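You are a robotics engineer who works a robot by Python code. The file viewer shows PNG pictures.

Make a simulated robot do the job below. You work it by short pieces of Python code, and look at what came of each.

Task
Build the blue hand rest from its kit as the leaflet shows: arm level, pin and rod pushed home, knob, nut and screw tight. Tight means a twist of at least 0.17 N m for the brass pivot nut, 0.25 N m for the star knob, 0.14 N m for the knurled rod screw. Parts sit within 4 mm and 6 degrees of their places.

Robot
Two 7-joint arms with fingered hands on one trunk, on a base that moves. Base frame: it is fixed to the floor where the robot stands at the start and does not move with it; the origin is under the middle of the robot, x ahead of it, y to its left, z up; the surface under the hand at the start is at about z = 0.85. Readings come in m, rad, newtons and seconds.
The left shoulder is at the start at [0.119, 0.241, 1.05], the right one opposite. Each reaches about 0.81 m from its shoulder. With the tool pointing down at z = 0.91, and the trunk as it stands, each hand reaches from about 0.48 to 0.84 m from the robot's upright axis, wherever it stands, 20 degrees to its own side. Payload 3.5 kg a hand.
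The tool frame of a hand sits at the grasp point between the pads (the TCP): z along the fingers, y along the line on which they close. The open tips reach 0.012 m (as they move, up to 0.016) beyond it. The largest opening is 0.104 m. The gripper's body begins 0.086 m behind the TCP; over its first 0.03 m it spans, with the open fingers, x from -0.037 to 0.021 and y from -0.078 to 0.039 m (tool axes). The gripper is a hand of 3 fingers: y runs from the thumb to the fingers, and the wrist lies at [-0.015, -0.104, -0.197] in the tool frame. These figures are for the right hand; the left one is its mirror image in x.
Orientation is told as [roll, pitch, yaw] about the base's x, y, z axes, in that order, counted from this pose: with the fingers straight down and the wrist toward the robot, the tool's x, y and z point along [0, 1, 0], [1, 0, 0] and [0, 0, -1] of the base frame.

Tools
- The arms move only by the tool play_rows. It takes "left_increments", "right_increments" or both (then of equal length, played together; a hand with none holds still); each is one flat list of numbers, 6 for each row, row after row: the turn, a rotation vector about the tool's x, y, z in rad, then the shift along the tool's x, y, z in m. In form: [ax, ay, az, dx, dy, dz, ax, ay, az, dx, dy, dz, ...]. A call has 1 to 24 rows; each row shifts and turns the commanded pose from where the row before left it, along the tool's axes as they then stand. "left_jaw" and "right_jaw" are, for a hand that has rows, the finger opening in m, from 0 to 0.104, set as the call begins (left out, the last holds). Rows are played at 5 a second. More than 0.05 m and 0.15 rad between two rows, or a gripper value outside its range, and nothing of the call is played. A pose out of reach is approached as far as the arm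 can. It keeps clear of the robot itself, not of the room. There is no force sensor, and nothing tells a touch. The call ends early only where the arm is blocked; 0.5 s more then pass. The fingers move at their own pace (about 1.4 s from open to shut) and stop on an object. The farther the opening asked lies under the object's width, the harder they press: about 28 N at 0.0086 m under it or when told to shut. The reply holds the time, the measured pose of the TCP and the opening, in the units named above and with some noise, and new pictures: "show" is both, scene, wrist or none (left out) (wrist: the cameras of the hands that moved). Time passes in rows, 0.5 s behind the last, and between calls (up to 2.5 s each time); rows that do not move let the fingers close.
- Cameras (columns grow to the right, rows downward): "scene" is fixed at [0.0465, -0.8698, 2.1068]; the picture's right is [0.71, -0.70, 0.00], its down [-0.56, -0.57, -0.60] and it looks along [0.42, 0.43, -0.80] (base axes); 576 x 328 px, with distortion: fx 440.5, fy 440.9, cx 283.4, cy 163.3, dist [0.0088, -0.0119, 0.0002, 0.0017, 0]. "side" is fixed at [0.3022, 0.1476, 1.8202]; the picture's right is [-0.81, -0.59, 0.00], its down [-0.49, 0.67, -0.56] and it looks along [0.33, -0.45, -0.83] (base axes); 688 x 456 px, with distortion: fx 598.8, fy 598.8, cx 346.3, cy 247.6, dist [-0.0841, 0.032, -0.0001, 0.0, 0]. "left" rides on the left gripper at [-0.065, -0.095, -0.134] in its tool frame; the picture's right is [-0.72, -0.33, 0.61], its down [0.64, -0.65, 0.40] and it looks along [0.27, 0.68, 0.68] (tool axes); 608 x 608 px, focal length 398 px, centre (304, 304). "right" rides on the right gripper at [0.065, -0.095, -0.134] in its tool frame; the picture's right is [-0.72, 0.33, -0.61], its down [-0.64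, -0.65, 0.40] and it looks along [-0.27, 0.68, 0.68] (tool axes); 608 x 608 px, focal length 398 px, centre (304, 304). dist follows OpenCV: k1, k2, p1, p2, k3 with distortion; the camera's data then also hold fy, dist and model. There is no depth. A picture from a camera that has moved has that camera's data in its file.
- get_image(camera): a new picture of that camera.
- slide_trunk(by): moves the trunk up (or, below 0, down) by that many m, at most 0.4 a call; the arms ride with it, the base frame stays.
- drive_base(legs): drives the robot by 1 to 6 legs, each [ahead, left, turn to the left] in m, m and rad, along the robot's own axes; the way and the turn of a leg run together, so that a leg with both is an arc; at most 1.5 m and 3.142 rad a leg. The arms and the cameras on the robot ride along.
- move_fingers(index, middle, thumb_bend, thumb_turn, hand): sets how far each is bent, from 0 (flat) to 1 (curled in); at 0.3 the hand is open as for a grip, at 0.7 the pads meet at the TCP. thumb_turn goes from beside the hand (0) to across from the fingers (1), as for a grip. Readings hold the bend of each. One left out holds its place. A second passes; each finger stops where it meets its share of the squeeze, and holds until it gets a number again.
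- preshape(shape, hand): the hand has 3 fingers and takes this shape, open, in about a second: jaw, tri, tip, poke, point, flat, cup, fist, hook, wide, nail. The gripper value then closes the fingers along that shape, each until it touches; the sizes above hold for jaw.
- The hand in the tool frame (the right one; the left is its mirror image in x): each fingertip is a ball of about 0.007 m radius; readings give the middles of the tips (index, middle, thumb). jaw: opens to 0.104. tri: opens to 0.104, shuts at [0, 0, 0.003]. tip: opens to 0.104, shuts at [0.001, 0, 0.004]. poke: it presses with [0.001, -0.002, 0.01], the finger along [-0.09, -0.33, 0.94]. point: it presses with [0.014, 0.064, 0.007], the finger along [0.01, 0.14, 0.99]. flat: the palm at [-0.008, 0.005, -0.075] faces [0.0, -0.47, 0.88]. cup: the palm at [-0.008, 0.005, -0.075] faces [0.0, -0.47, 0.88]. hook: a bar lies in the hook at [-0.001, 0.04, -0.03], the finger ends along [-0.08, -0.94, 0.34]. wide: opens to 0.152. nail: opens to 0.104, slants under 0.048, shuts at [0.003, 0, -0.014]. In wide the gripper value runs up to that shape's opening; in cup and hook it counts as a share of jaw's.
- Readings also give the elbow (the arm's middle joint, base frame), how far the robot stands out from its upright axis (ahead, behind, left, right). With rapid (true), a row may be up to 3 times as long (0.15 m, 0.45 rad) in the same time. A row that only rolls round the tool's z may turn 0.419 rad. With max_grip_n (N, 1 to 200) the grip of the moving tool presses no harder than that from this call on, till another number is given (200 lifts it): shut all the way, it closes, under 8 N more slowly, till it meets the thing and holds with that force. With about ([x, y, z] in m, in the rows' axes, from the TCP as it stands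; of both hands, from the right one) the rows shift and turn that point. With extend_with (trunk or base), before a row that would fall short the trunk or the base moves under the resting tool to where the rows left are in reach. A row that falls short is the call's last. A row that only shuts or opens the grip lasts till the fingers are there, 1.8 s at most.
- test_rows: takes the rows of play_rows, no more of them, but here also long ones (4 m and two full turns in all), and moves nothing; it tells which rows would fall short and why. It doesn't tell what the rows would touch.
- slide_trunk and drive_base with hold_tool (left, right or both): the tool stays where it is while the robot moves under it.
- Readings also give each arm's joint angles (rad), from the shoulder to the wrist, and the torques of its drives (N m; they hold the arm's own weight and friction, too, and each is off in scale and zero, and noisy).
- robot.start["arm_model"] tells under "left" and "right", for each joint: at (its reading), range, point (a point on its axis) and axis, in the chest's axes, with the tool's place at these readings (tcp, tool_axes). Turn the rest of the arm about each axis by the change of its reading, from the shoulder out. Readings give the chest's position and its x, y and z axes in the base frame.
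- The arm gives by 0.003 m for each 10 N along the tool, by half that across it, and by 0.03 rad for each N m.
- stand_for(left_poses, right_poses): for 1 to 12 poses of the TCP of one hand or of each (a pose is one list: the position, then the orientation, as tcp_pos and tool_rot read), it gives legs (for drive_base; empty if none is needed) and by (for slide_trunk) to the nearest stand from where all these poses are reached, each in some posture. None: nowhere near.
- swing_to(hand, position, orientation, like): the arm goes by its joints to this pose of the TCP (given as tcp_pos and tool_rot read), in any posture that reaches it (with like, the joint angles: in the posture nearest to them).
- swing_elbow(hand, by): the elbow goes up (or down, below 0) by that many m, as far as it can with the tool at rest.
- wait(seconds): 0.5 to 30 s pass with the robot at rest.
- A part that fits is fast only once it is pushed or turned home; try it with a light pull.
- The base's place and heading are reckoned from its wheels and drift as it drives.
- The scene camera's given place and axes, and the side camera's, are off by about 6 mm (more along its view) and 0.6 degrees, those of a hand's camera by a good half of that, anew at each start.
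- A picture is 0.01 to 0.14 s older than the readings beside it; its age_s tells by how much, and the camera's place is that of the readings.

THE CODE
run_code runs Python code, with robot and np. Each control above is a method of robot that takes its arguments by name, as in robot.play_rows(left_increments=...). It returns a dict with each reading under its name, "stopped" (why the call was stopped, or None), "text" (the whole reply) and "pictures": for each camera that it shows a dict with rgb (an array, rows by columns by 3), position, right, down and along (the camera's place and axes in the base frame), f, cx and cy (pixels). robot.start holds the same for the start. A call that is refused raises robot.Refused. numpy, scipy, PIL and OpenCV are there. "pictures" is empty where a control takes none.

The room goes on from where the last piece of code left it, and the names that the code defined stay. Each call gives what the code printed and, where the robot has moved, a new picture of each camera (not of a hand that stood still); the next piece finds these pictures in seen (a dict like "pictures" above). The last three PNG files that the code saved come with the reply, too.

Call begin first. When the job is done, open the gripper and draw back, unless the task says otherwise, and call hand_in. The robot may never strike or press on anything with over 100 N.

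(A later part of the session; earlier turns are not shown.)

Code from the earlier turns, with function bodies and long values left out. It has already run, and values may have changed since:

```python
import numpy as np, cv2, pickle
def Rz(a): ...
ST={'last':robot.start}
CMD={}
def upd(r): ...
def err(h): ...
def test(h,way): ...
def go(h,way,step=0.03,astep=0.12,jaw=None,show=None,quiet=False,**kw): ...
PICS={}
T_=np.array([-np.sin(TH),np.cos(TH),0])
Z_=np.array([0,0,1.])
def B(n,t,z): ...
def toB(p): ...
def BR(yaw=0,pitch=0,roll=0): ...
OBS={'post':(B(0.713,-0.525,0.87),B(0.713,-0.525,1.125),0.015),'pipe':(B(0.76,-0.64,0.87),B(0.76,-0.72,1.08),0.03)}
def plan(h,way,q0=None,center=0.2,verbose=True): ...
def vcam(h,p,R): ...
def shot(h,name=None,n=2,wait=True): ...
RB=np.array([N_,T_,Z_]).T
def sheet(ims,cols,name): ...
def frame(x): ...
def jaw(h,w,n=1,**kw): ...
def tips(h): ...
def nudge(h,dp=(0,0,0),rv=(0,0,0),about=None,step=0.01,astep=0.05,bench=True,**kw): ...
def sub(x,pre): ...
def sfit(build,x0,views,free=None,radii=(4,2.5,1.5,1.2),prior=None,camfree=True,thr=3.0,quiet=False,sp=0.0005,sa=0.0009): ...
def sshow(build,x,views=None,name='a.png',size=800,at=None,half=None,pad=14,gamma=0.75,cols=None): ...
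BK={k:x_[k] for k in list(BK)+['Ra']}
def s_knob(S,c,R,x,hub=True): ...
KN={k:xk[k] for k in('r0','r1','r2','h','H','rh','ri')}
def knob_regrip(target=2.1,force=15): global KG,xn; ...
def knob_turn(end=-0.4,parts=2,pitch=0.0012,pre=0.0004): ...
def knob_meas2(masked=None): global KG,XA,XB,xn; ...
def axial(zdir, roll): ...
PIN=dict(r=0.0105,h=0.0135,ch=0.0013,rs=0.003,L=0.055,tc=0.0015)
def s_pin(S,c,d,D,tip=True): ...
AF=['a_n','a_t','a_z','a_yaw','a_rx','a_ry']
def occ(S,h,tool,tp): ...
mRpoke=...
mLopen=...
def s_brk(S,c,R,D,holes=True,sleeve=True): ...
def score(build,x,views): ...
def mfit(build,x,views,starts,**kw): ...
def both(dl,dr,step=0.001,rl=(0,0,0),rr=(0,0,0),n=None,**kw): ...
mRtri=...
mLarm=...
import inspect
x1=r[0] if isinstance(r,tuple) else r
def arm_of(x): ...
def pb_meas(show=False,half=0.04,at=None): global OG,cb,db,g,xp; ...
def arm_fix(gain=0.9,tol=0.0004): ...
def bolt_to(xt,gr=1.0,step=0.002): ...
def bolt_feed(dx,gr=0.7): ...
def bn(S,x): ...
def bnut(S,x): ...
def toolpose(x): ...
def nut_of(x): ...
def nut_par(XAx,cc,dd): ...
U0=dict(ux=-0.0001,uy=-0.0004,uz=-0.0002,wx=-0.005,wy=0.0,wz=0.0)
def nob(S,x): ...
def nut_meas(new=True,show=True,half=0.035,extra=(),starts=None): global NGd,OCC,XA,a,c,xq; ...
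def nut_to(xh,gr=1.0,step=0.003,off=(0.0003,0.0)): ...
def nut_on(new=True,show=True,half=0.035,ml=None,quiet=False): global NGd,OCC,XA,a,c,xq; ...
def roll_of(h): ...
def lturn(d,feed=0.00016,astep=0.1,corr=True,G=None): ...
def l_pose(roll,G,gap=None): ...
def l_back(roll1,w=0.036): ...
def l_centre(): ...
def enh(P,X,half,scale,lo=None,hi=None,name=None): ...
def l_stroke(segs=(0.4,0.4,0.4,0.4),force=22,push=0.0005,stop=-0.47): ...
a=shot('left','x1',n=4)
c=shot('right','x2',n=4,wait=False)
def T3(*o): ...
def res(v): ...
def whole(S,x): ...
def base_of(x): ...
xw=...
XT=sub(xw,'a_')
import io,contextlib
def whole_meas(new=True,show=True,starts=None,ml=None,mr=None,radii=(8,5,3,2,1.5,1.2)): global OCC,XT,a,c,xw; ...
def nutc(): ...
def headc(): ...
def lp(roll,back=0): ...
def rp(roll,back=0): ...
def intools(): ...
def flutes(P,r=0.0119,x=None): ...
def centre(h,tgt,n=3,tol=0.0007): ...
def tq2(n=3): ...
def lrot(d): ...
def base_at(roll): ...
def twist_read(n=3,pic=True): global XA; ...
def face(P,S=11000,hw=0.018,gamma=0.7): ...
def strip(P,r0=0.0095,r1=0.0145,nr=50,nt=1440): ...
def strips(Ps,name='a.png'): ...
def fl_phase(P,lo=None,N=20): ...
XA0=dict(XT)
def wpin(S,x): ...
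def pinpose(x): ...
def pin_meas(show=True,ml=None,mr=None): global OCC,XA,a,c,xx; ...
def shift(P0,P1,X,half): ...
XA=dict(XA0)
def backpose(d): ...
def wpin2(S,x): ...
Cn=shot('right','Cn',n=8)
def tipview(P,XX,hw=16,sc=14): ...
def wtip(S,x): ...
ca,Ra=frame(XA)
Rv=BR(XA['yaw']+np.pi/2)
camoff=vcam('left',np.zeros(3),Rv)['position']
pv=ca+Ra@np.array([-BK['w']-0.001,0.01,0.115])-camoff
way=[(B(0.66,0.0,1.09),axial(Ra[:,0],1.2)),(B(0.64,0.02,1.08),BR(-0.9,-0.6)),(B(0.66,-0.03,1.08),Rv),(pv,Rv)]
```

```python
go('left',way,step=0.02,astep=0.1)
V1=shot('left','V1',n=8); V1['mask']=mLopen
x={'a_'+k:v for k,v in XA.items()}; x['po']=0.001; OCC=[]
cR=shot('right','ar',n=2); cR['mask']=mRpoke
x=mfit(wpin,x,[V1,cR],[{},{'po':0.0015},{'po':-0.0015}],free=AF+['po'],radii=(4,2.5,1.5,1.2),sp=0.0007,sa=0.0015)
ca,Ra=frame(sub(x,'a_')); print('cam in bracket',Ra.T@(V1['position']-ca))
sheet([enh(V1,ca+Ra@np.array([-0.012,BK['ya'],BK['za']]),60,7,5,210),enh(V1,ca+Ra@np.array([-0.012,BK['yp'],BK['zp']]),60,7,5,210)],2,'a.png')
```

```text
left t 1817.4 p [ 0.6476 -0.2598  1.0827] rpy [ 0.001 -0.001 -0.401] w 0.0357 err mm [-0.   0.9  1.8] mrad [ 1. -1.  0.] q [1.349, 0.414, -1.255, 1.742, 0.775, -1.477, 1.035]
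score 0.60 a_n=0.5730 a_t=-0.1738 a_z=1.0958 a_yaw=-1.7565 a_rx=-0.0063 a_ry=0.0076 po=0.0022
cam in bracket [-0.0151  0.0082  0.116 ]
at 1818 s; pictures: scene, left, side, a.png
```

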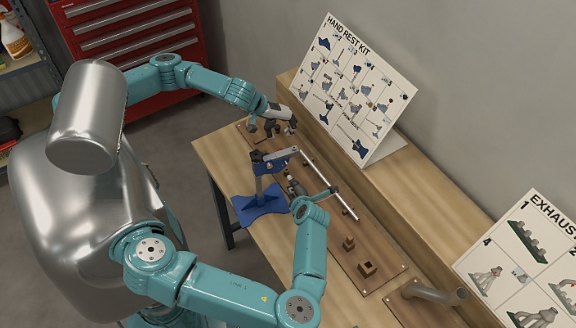

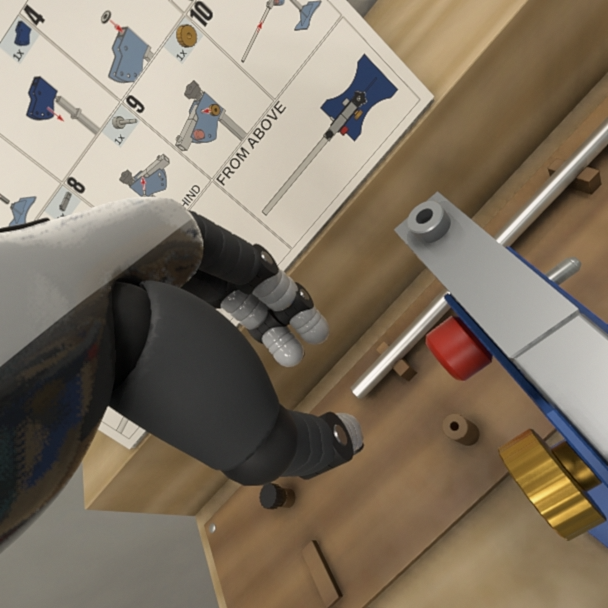

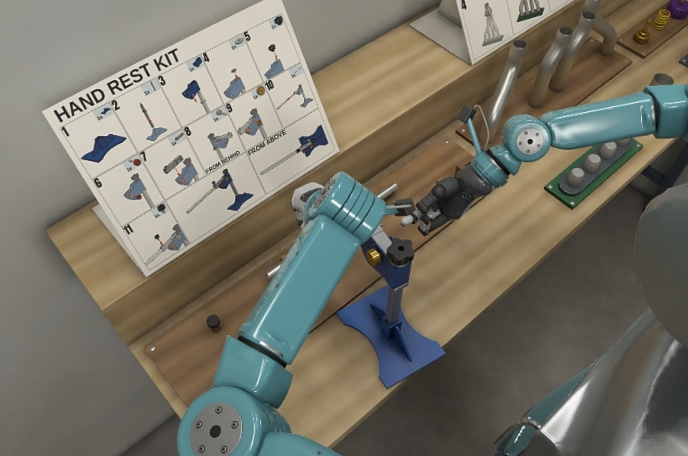

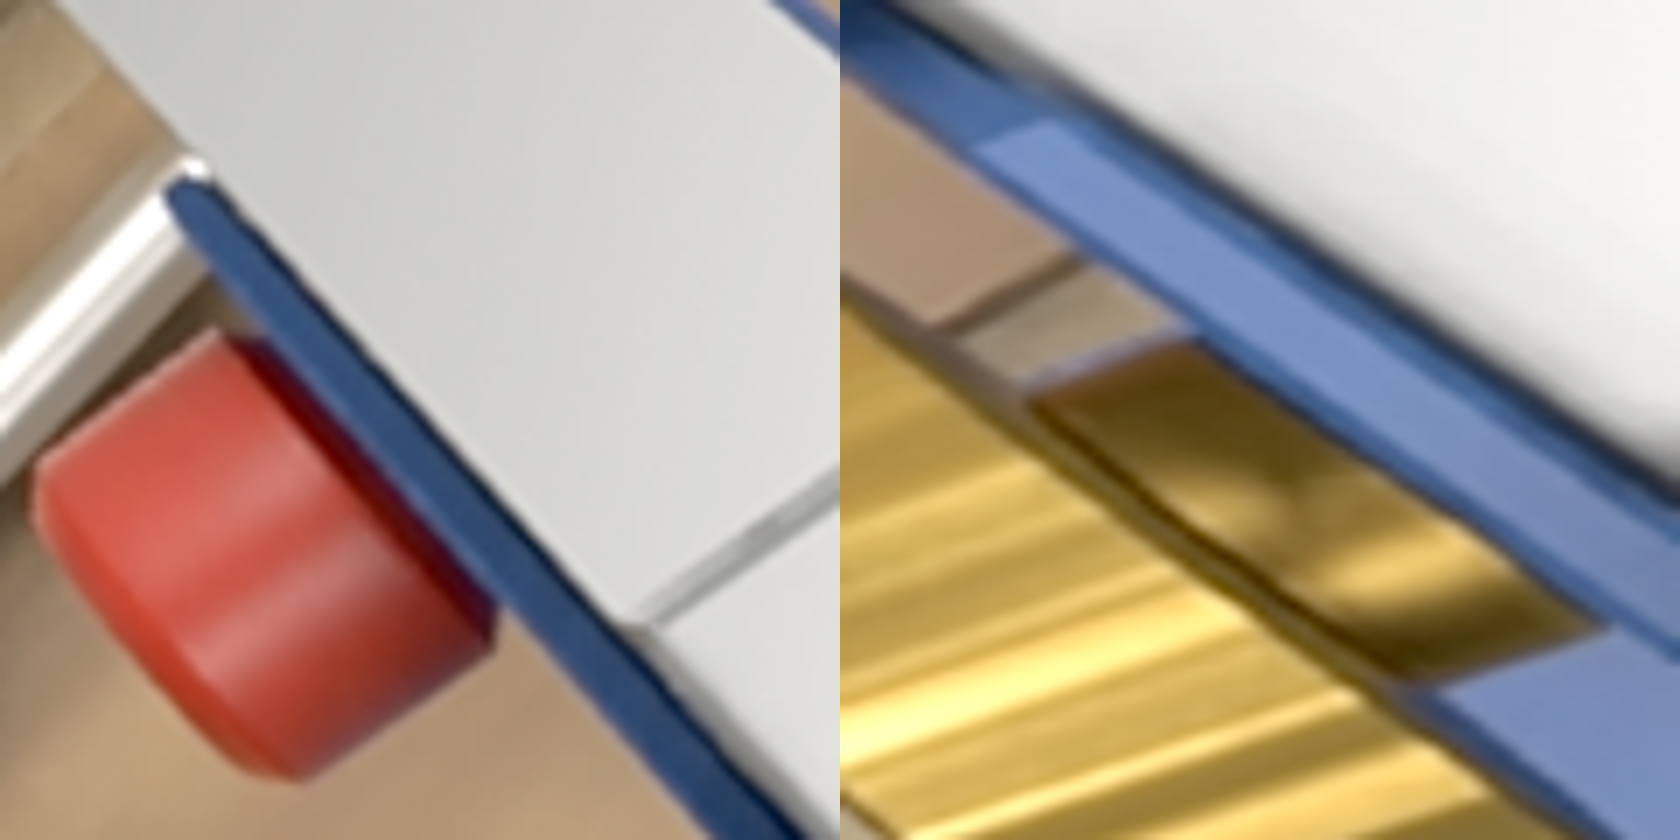

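```python
XA=sub(x,'a_'); XA0=dict(XA)
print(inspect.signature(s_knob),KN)
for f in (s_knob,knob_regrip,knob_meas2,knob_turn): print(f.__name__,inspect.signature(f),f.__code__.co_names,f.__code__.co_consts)
def centre_at(yaw):
    n=np.interp(yaw,[-1.77,-1.57,-1.3,-0.94,-0.6,-0.3,0.02],[0.572,0.568,0.560,0.555,0.561,0.573,0.585])
    t=np.interp(yaw,[-1.77,0.02],[-0.173,-0.1835]); return n,t
def lgrip(yaw,nt=None,dz=0):
    n,t=centre_at(yaw) if nt is None else nt
    cc,RR=frame(dict(n=n,t=t,z=1.0953,yaw=yaw)); return cc+RR@np.array([0,0.115,-0.0125+dz]),BR(yaw)
ys=np.linspace(-1.757,0.02,7)
OBS0=dict(OBS)
plan('left',[(CMD['left'][0]+Z_*0.07+T_*0.04,CMD['left'][1]),lgrip(ys[0],dz=0.06)]+[lgrip(y) for y in ys]);
print()
wr=[(CMD['right'][0]-T_*0.06+Z_*0.02,CMD['right'][1]),(B(0.57,-0.33,1.16),BR(0.9,-0.6)),(B(0.572,-0.173,1.17),BR(0.3))]
plan('right',wr+[(B(0.57,-0.175,1.12),BR(y)) for y in (0,0.4,0.8,1.2,1.6,2.0)]);
```

```text
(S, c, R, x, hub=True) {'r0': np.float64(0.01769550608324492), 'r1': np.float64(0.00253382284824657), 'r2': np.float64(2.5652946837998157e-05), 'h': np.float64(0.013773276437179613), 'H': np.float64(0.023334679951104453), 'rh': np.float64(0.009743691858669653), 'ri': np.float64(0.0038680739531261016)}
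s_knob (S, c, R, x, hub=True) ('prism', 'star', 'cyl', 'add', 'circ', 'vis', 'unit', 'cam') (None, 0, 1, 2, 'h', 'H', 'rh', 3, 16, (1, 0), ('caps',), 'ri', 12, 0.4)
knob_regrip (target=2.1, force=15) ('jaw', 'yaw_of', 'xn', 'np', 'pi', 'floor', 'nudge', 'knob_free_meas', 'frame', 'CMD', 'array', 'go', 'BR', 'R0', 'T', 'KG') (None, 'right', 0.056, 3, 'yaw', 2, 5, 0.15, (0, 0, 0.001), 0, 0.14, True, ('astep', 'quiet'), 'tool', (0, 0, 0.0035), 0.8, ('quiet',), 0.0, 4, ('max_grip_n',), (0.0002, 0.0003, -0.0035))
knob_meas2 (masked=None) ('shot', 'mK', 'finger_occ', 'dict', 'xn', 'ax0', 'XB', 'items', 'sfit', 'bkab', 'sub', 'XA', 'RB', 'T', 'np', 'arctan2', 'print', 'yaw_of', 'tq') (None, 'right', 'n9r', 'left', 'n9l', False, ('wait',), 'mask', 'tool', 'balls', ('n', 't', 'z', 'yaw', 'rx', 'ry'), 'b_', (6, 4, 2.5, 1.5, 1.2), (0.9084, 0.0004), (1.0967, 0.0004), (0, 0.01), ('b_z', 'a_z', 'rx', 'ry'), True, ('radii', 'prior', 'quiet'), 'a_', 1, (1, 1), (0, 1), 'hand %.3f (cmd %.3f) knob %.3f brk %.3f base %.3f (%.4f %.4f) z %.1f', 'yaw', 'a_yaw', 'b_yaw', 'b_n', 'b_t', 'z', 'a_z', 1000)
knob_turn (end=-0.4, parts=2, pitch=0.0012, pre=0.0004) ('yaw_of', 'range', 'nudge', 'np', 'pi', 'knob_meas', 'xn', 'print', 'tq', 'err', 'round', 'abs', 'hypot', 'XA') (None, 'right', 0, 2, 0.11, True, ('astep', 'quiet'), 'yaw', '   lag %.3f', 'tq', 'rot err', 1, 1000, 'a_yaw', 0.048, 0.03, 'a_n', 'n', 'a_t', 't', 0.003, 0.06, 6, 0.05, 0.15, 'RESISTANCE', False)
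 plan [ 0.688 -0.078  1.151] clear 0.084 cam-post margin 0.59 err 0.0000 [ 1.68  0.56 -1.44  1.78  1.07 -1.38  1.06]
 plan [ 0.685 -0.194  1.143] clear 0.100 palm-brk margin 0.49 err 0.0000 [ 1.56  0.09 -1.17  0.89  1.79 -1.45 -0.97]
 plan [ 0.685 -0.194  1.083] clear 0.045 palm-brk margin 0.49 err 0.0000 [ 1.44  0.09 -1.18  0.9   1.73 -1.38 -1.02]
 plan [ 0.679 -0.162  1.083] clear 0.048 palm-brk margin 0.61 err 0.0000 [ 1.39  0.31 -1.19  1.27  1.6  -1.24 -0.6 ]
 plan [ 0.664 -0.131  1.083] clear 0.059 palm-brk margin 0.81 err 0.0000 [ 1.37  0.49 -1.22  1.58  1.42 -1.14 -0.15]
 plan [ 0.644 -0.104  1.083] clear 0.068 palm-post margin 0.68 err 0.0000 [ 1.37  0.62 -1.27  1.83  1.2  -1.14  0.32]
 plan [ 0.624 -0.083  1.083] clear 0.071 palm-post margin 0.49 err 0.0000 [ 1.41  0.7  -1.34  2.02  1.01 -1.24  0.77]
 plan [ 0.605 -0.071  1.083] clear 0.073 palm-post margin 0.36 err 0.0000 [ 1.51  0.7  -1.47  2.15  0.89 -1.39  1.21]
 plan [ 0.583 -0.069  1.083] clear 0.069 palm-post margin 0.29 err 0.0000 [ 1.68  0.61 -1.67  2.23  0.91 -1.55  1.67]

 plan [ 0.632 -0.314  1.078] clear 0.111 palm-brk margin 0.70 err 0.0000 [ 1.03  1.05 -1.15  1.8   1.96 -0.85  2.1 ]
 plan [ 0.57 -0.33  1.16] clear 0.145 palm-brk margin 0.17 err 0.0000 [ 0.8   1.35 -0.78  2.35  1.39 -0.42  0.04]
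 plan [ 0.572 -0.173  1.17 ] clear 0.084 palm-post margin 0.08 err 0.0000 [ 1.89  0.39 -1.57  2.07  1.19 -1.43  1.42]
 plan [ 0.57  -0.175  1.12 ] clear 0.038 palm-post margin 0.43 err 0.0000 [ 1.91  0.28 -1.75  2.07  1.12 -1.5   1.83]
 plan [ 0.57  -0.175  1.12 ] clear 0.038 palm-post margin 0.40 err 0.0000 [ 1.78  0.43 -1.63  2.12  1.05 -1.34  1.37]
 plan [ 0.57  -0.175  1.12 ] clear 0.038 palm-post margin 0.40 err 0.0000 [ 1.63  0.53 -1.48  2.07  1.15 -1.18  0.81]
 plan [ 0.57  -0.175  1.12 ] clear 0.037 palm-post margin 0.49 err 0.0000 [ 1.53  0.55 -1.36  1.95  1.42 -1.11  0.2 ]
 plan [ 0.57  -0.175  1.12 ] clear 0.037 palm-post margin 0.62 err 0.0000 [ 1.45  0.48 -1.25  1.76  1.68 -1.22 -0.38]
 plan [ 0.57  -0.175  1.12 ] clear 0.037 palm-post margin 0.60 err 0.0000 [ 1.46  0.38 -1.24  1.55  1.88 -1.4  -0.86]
at 1818 s; pictures: none, as the robot has not moved
```

```python
nudge('right',(0,-0.03,0.01),step=0.01,quiet=True)
upd(robot.preshape(shape='tri',hand='right')); jaw('right',0.058,3)
wl=[(CMD['left'][0]+Z_*0.07+T_*0.04,CMD['left'][1]),(B(0.69,-0.12,1.15),BR(-1.2)),lgrip(XA['yaw'],(XA['n'],XA['t']),dz=0.045)]
wr=[(B(0.60,-0.34,1.10),CMD['right'][1]),(B(0.60,-0.33,1.16),BR(1.0,-0.6)),(B(0.575,-0.23,1.18),BR(0.9,-0.1)),(B(XA['n'],XA['t'],1.165),BR(0.7))]
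plan('right',wr); print(test('right',wr)); print(test('left',wl))
go('left',wl,step=0.02,astep=0.1,jaw=0.038)
go('right',wr,step=0.02,astep=0.1)
def whk(S,x):
    whole(S,x); ca,Ra=frame(sub(x,'a_'))
def kn(S,x):
    ca,Ra=frame(XA)
    s_knob(S,ca+Ra@np.array([x['kx'],x['ky'],x['kz']]),RB@Rz(x['kyaw']),KN,hub=False)
whole_meas(radii=(4,2.5,1.5,1.2),starts=[{}])
```

```text
plan [ 0.6  -0.34  1.1 ] clear 0.144 palm-brk margin 0.59 err 0.0000 [ 1.02  1.21 -1.12  1.93  2.04 -0.85  2.08]
 plan [ 0.6  -0.33  1.16] clear 0.178 palm-brk margin 0.36 err 0.0000 [ 0.59  1.06 -0.42  2.15  1.62 -0.73 -0.34]
 plan [ 0.575 -0.23   1.18 ] clear 0.115 palm-post margin 0.30 err 0.0000 [ 1.46  0.71 -1.1   2.14  1.3  -1.28  0.49]
 plan [ 0.573 -0.174  1.165] clear 0.079 palm-post margin 0.40 err 0.0000 [ 1.71  0.5  -1.41  2.05  1.22 -1.29  0.9 ]
every row is in reach
right fingertips at the last pose, as now bent (base frame): [[0.55, -0.267, 1.161], [0.558, -0.282, 1.161], [0.489, -0.308, 1.161]]
every row is in reach
left fingertips at the last pose, as now bent (base frame): [[0.611, -0.354, 1.124], [0.626, -0.36, 1.124], [0.638, -0.31, 1.125]]
left t 1827.2 p [ 0.63   -0.3342  1.1286] rpy [ 0.003 -0.003 -1.974] w 0.0382 err mm [0.7 1.4 0.8] mrad [-4. -2. -5.] q [1.477, 0.07, -1.049, 0.904, 1.655, -1.494, -0.972]
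right t 1836.6 p [ 0.5209 -0.2893  1.1638] rpy [0.    0.003 0.484] w 0.0578 err mm [-2.4  1.7 -1.2] mrad [-1.  3. -3.] q [1.747, 0.496, -1.449, 2.061, 1.232, -1.269, 0.929]
t 1837 score 0.41 {'a_n': 0.5724, 'a_t': -0.1735, 'a_z': 1.0929, 'a_yaw': -1.7424, 'a_rx': -0.0073, 'a_ry': 0.002, 'pl': -0.0245, 'prx': 0.001, 'pry': -0.013, 'pz': 0.0019} corner z [0.8499, 0.8488, 0.8513, 0.8502]
at 1837 s; pictures: scene, right, left, side, a.png
```

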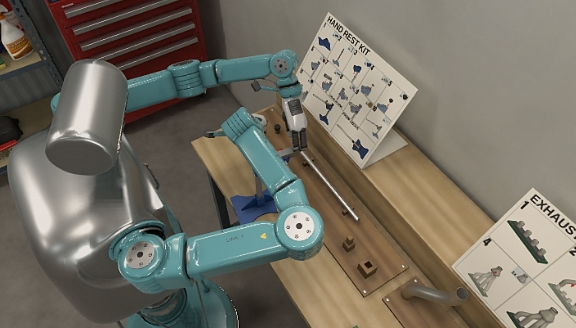

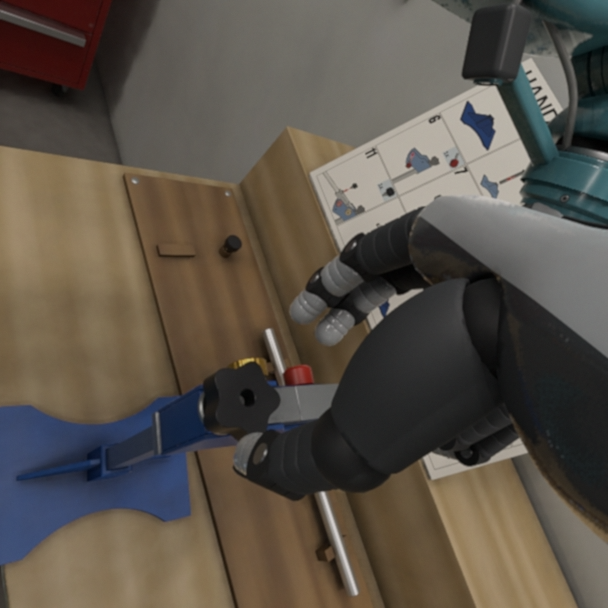

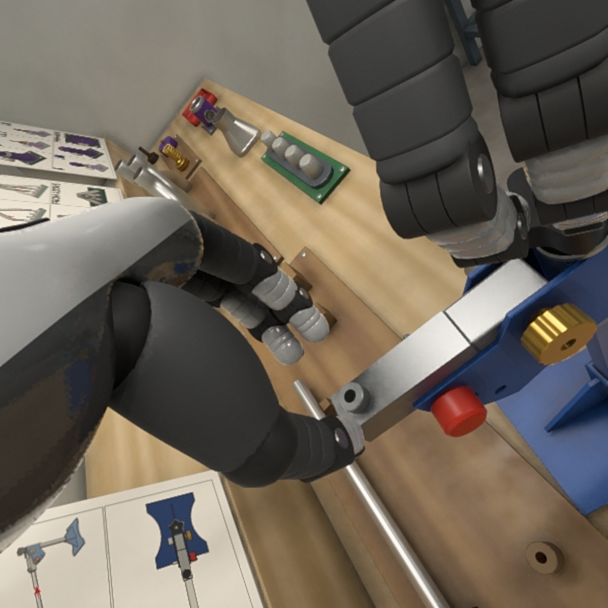

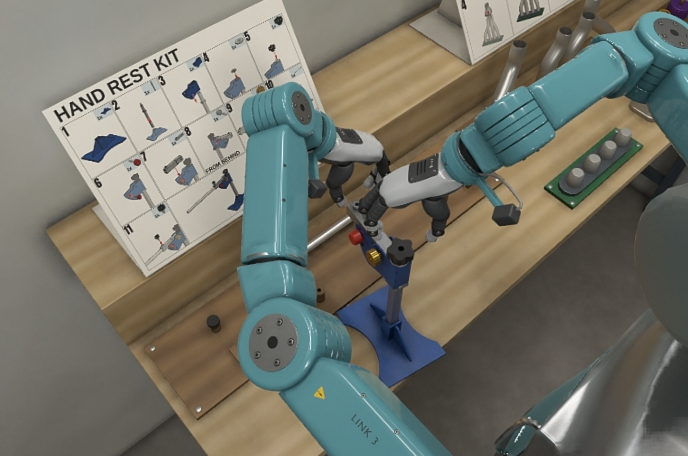

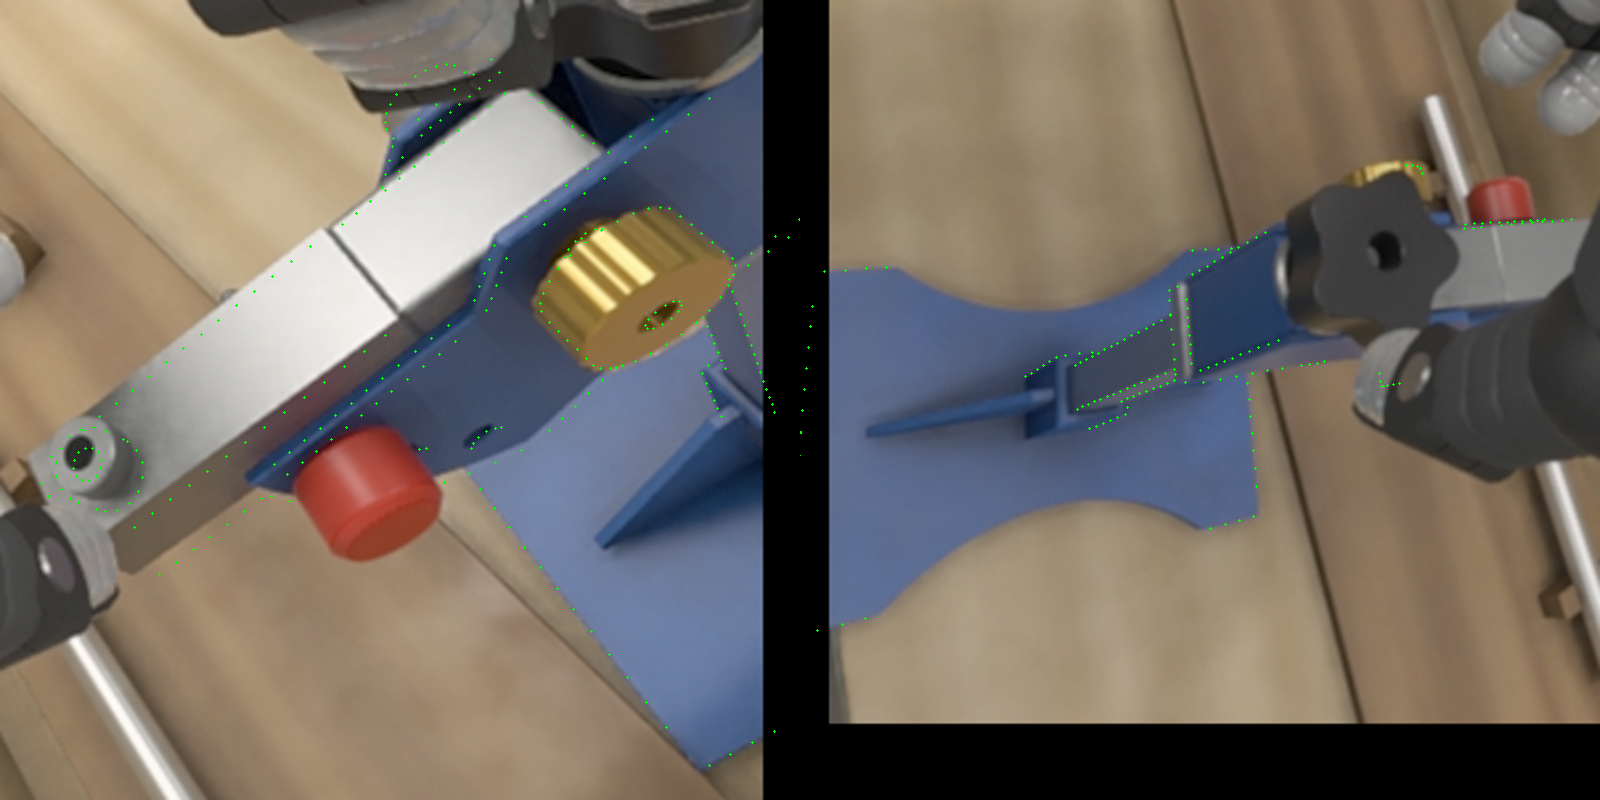

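```python
def hand_occ(S,h,P):
    if not S.vis: return
    p,R=P['tool']; tp=np.array(P['read'][h+'_fingertips'])
    occ(S,h,P['tool'],tp)
    for i in (0,1):
        k=p+R@(tp[i]+np.array([0,0.026,-0.032])); S.cyl(k,p+R@np.array([tp[i][0],0.032,-0.09]),0.012,0,0)
    k=p+R@(tp[2]+np.array([0,-0.018,-0.035])); S.cyl(k,p+R@np.array([0,-0.045,-0.1]),0.016,0,0)
HO=[]
def whole2(S,x):
    for h,P in HO: hand_occ(S,h,P)
    whole(S,x)
def stand2(pred=None,show=True,starts=None,new=True,ml=None,mr=None,radii=(5,3,2,1.5,1.2),tight=True):
    global a,c,xw,OCC,XA,XT,HO
    if new:
        a=shot('left','al',n=2); c=shot('right','ar',n=2,wait=False)
    a['mask']=mLarm if ml is None else ml; c['mask']=mRtri if mr is None else mr
    OCC=[]; HO=[('left',a),('right',c)]
    x=dict(xw); x.update({'a_'+k:v for k,v in (pred or XA).items()}); x.update(pz=0,prx=0.005,pry=0)
    pr={'prx':(0.005,0.005),'pry':(0,0.005),'pz':(0,0.0004),'pl':(0,0.025)}
    if tight: pr.update(a_z=(1.0953,0.0005),a_rx=(-0.007,0.004),a_ry=(0,0.005))
    with contextlib.redirect_stdout(io.StringIO()):
        xw=mfit(whole2,x,[a,c],starts or [{},{'a_yaw':0.02},{'a_yaw':-0.02}],free=AF+['pl','prx','pry','pz'],radii=radii,prior=pr,sp=0.0008,sa=0.002)
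    XT=sub(xw,'a_'); XA=dict(XT); cb_,Rb_=base_of(xw); bb=toB(cb_)
    print('t %.0f sc %.2f'%(ST['last']['clock'],score(whole2,xw,sfit.views)),'brk',np.round([XA[k] for k in ('n','t','z','yaw','rx','ry')],4),'base %.4f %.4f yaw %.3f'%(bb[0],bb[1],XA['yaw']+xw['pl']),'cz',[round(float((cb_+Rb_@np.array([0.062*sx,0.0853*sy,-0.0566]))[2]-0.85)*1000,1) for sx in (-1,1) for sy in (-1,1)])
    if show: sshow(whole2,xw,None,'a.png',size=800)
stand2(pred=XA0,new=False,ml=mLopen)
Pk=sfit.views[1]
xk=mfit(kn,dict(kx=0,ky=0,kz=0.0278,kyaw=0.0),[Pk],[{'kyaw':v} for v in np.arange(0,1.25,0.2)],radii=(4,2.5,1.5,1.2),camfree=False,prior={'kz':(0.0278,0.0005),'kx':(0,0.0005),'ky':(0,0.0005)})
sshow(kn,xk,None,'b.png',size=500)
```

```text
t 1837 sc 0.70 brk [ 0.572  -0.1729  1.0952 -1.7638 -0.0064 -0.0041] base 0.5707 -0.1735 yaw -1.767 cz [0.8, -0.1, 1.1, 0.2]
score 0.60 kx=0.0003 ky=-0.0003 kz=0.0272 kyaw=0.9624
at 1837 s; pictures: a.png, b.png
```

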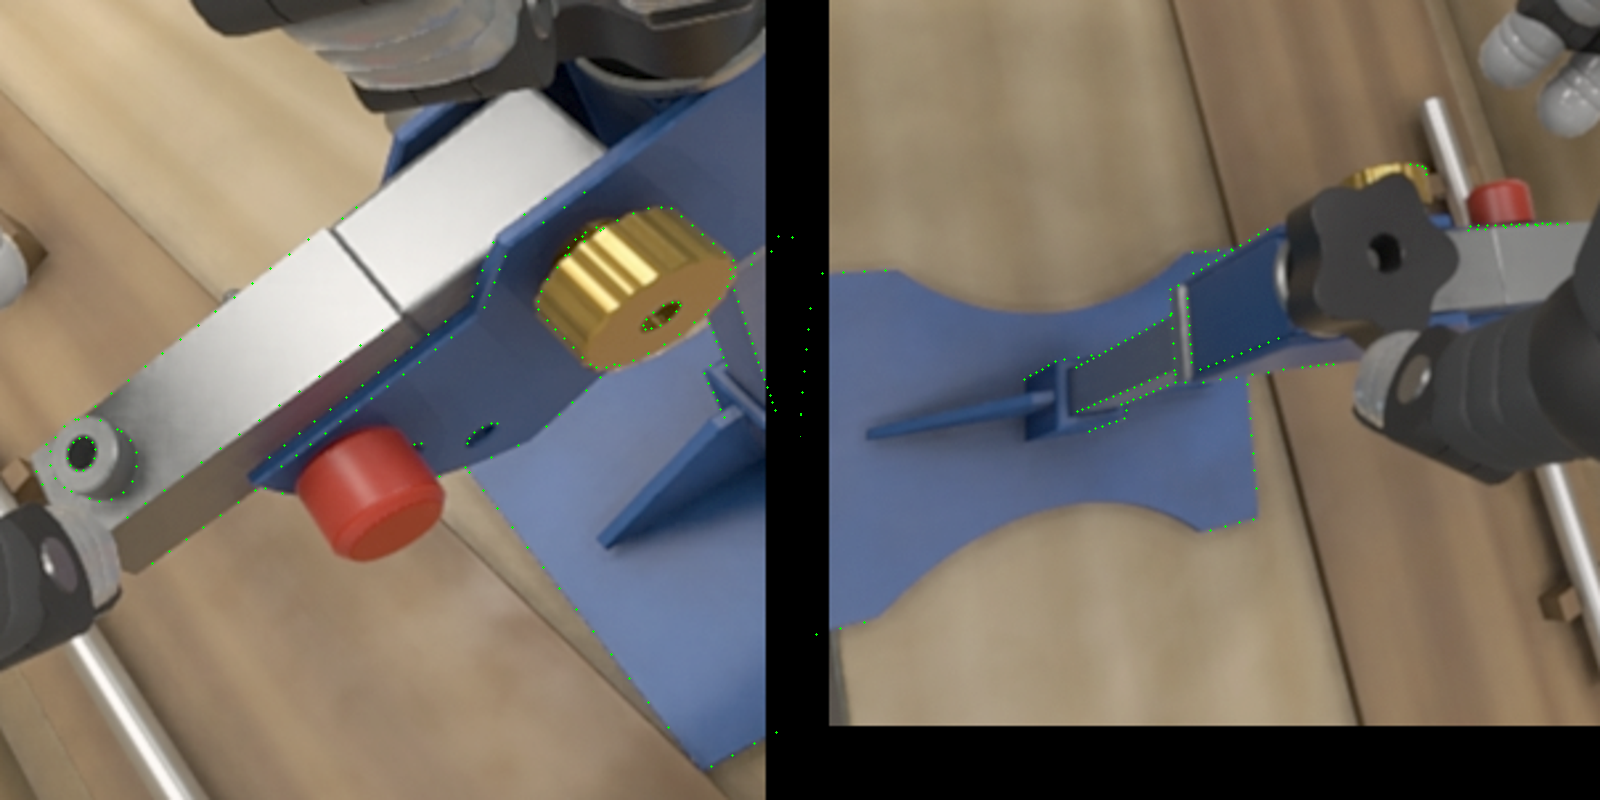

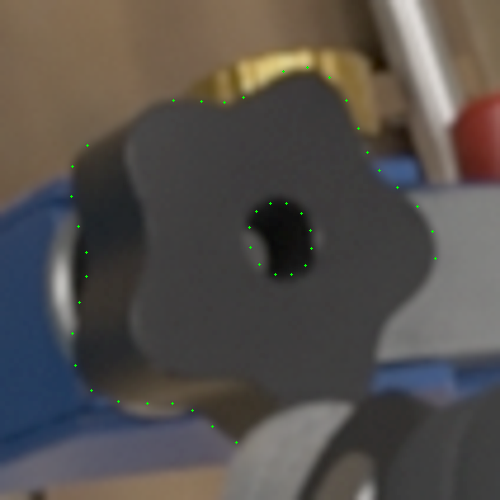

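```python
XA0=dict(XA); KY=xk['kyaw']-XA['yaw']
KGt=np.array([0.0002,0.0003,-0.0035])
def rgrip(phi,nt=None,dz=0):
    n,t=(XA['n'],XA['t']) if nt is None else nt
    R=BR(phi); return B(n,t,1.1225+dz)-R@KGt,R
def servo(h,pose,n=3,tol=0.0007):
    for i in range(n):
        P=shot(h,n=1); e=pose[0]-P['tool'][0]
        if np.abs(e).max()<tol: break
        nudge(h,e*0.85,bench=False,step=0.003,quiet=True)
    return (RB.T@e*1000).round(1)
pl_=lgrip(XA['yaw'],(XA['n'],XA['t'])); pr_=rgrip(XA['yaw']+KY)
print(test('right',[rgrip(XA['yaw']+KY,dz=0.02),pr_]))
go('left',[(pl_[0]+Z_*0.02,pl_[1]),(pl_[0]+Z_*0.002,pl_[1])],step=0.006)
go('right',[rgrip(XA['yaw']+KY,dz=0.025),rgrip(XA['yaw']+KY,dz=0.002)],step=0.006)
print(servo('left',pl_),servo('right',pr_))
stand2(ml=mLopen); tips('left'); tips('right')
ca,Ra=frame(XA)
print('L tcp',(Ra.T@(a['tool'][0]-ca)*1000).round(1),'R tcp',(Ra.T@(c['tool'][0]-ca)*1000).round(1))
```

```text
every row is in reach
right fingertips at the last pose, as now bent (base frame): [[0.541, -0.259, 1.115], [0.553, -0.272, 1.115], [0.493, -0.315, 1.116]]
left t 1839.1 p [ 0.6277 -0.3338  1.085 ] rpy [-0.001  0.001 -1.981] w 0.0382 err mm [-0.5  1.6  0.2] mrad [ 1.  1. -4.] q [1.396, 0.077, -1.061, 0.916, 1.621, -1.447, -1.014]
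right t 1841.2 p [ 0.5204 -0.2897  1.1206] rpy [-0.004  0.001  0.746] w 0.0578 err mm [-2.1  0.6 -0.4] mrad [-4. -2. -3.] q [1.627, 0.543, -1.473, 2.032, 1.257, -1.105, 0.593]
[-0.3 -0.9 -1.7] [0.5 1.3 0.7]
t 1848 sc 0.75 brk [ 0.5724 -0.1725  1.0948 -1.7676 -0.0092 -0.0052] base 0.5705 -0.1731 yaw -1.768 cz [0.4, -0.2, 0.8, 0.2]
tri w 0.0382 [[-0.009, 0.0265, 0.0044], [0.0078, 0.0262, 0.0041], [-0.0005, -0.0265, 0.0032]] [0.56, 0.56, 0.55, 1.0]
tri w 0.0578 [[0.008, 0.0362, 0.0046], [-0.0086, 0.0356, 0.0037], [0.0001, -0.0372, 0.0029]] [0.48, 0.48, 0.48, 0.99]
L tcp [  0.9 115.1 -11.9] R tcp [ 1.6 -0.4 24.4]
at 1848 s; pictures: scene, right, left, side, a.png
```

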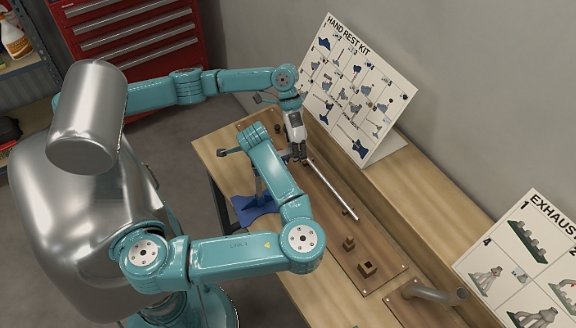

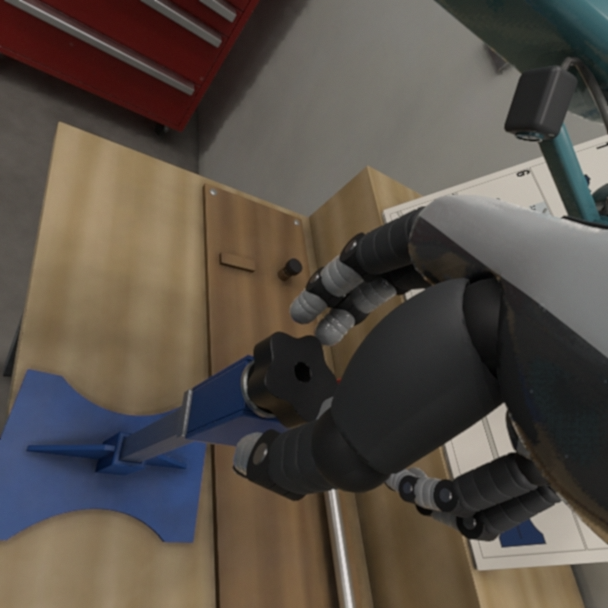

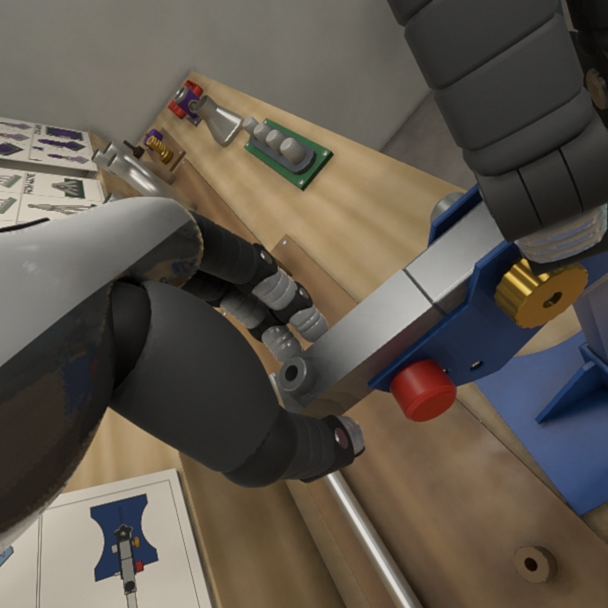

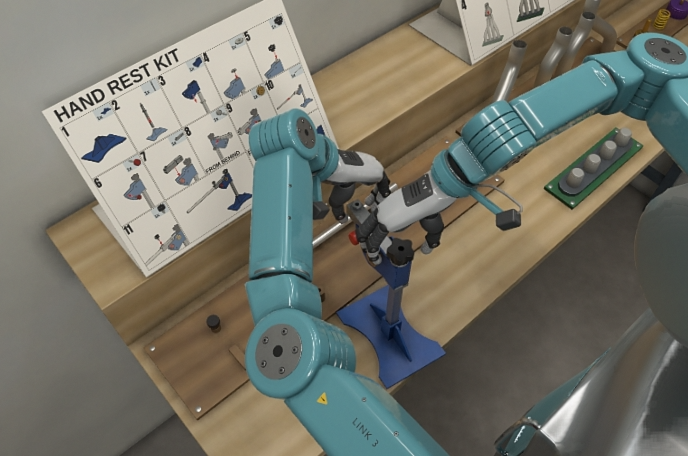

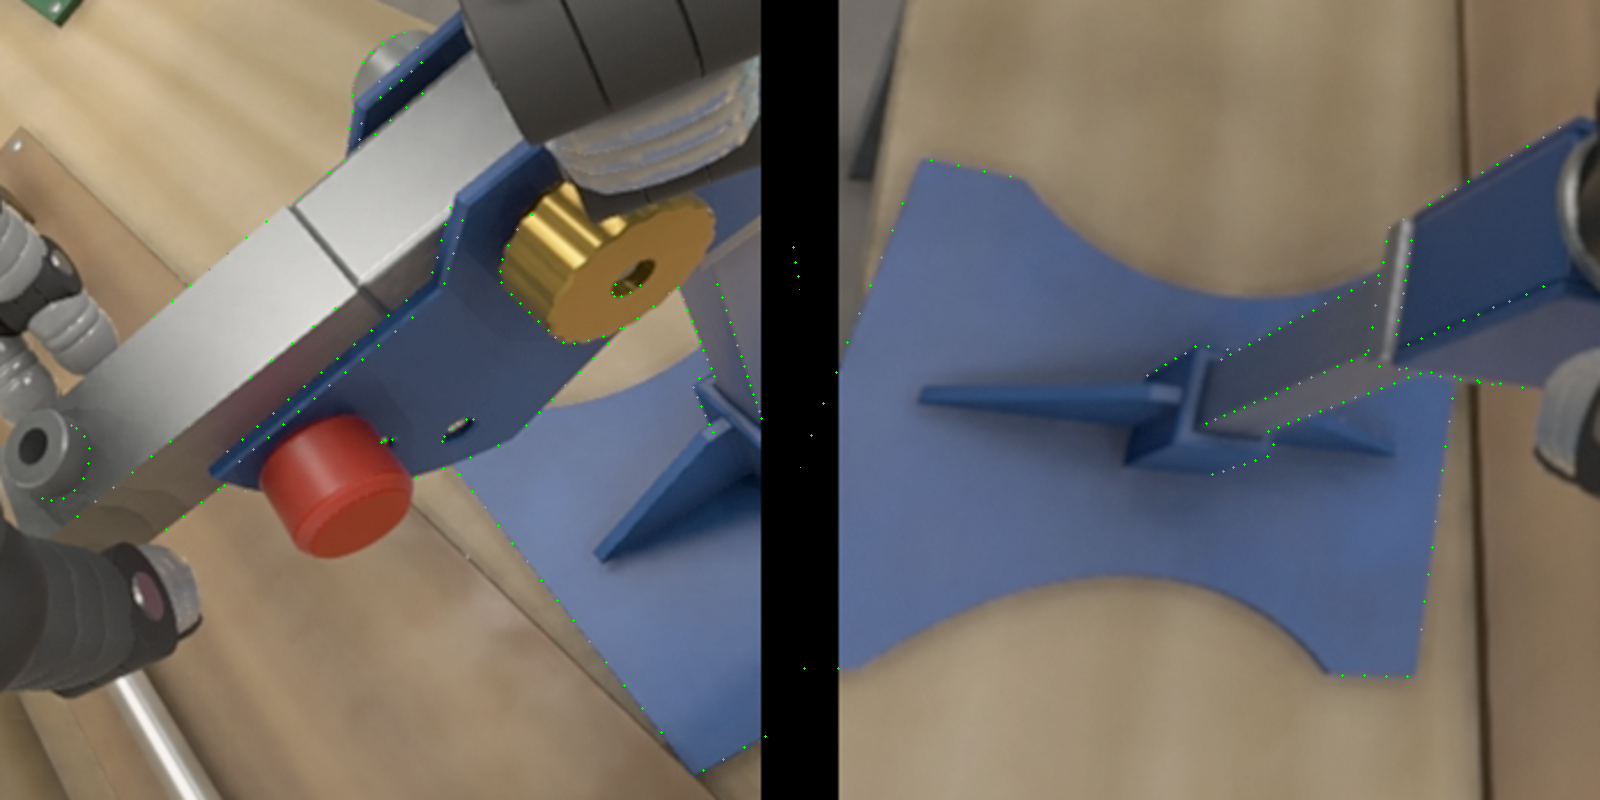

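```python
L0,R0_,_,_=tq2(2)
jaw('right',0.044,2); jaw('right',0.027,4,max_grip_n=13)
jaw('left',0.026,2); jaw('left',0.011,4,max_grip_n=16)
tips('left'); tips('right')
stand2(show=False)
PIV=dict(n=XA['n'],t=XA['t'],yaw=XA['yaw'])
def turn2(dy,show=False,tgt=None):
    global PIV
    y1=PIV['yaw']+dy; n1,t1=centre_at(y1) if tgt is None else tgt
    d=np.array([n1-PIV['n'],t1-PIV['t'],0]); d=d*min(1,0.004/max(np.linalg.norm(d),1e-9))
    c0=np.array([PIV['n'],PIV['t'],0]); Rr_=Rz(dy)
    pl=toB(CMD['left'][0]); pr=toB(CMD['right'][0])
    dl=Rr_@(pl-c0)+c0+d-pl; dr=d
    both(dl,dr,rl=(0,0,dy),rr=(0,0,dy),n=4)
    PIV=dict(n=PIV['n']+d[0],t=PIV['t']+d[1],yaw=y1)
    pred=dict(XA); pred.update(n=XA['n']+d[0],t=XA['t']+d[1],yaw=XA['yaw']+dy)
    stand2(pred=pred,show=show,starts=[{},{'a_yaw':-0.035},{'a_yaw':-0.07}],tight=False)
    TL=np.array(ST['last']['left_fingertips'])*1000; TR=np.array(ST['last']['right_fingertips'])*1000
    print('   cmd yaw %.3f lag %.3f dn %.1f dt %.1f'%(y1,y1-XA['yaw'],(XA['n']-PIV['n'])*1000,(XA['t']-PIV['t'])*1000),'errL',(RB.T@err('left')[0]*1000).round(1),'errR',(RB.T@err('right')[0]*1000).round(1),'w %.4f %.4f'%(ST['last']['left_width'],ST['last']['right_width']),'Lx',TL[:,0].round(1),'Rx',TR[:,0].round(1))
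    ok=abs(XA['rx']+0.007)<0.02 and abs(XA['ry'])<0.025 and abs(y1-XA['yaw'])<0.14 and ST['last']['left_width']>0.0135 and ST['last']['right_width']>0.029 and not ST['last']['stopped']
    return ok
for i in range(2):
    if not turn2(0.1,show=True): print('STOP'); break
```

```text
tri w 0.0168 [[-0.0093, 0.015, 0.0036], [0.0075, 0.0159, 0.0041], [0.0001, -0.0162, 0.0022]] [0.64, 0.64, 0.64, 1.0]
tri w 0.025 [[0.0092, 0.0195, 0.0035], [-0.0093, 0.0202, 0.0042], [0.0001, -0.0238, 0.0036]] [0.6, 0.6, 0.6, 1.0]
t 1856 sc 0.67 brk [ 0.5719 -0.1734  1.0949 -1.7651 -0.0072 -0.0013] base 0.5706 -0.1734 yaw -1.768 cz [0.6, -0.2, 0.8, -0.0]
t 1857 sc 0.72 brk [ 0.5698 -0.1716  1.0942 -1.7147 -0.0014 -0.0028] base 0.5695 -0.1721 yaw -1.749 cz [-0.6, -0.5, -0.4, -0.3]
   cmd yaw -1.665 lag 0.050 dn -0.1 dt 2.0 errL [ 0.9 -0.6  0.3] errR [-2.   1.  -0.3] w 0.0167 0.0295 Lx [-9.3  7.5  1.2] Rx [ 8.8 -9.2  1.4]
t 1859 sc 0.73 brk [ 0.5672 -0.1694  1.0948 -1.6305 -0.0002 -0.0013] base 0.5671 -0.1697 yaw -1.671 cz [-0.2, -0.2, 0.1, 0.1]
   cmd yaw -1.565 lag 0.065 dn -0.7 dt 4.8 errL [2.1 1.2 1.3] errR [-1.8  2.1 -0.5] w 0.0156 0.0284 Lx [-9.3  8.1  0.4] Rx [10.4 -9.3  1. ]
STOP
at 1859 s; pictures: scene, right, left, side, a.png
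```

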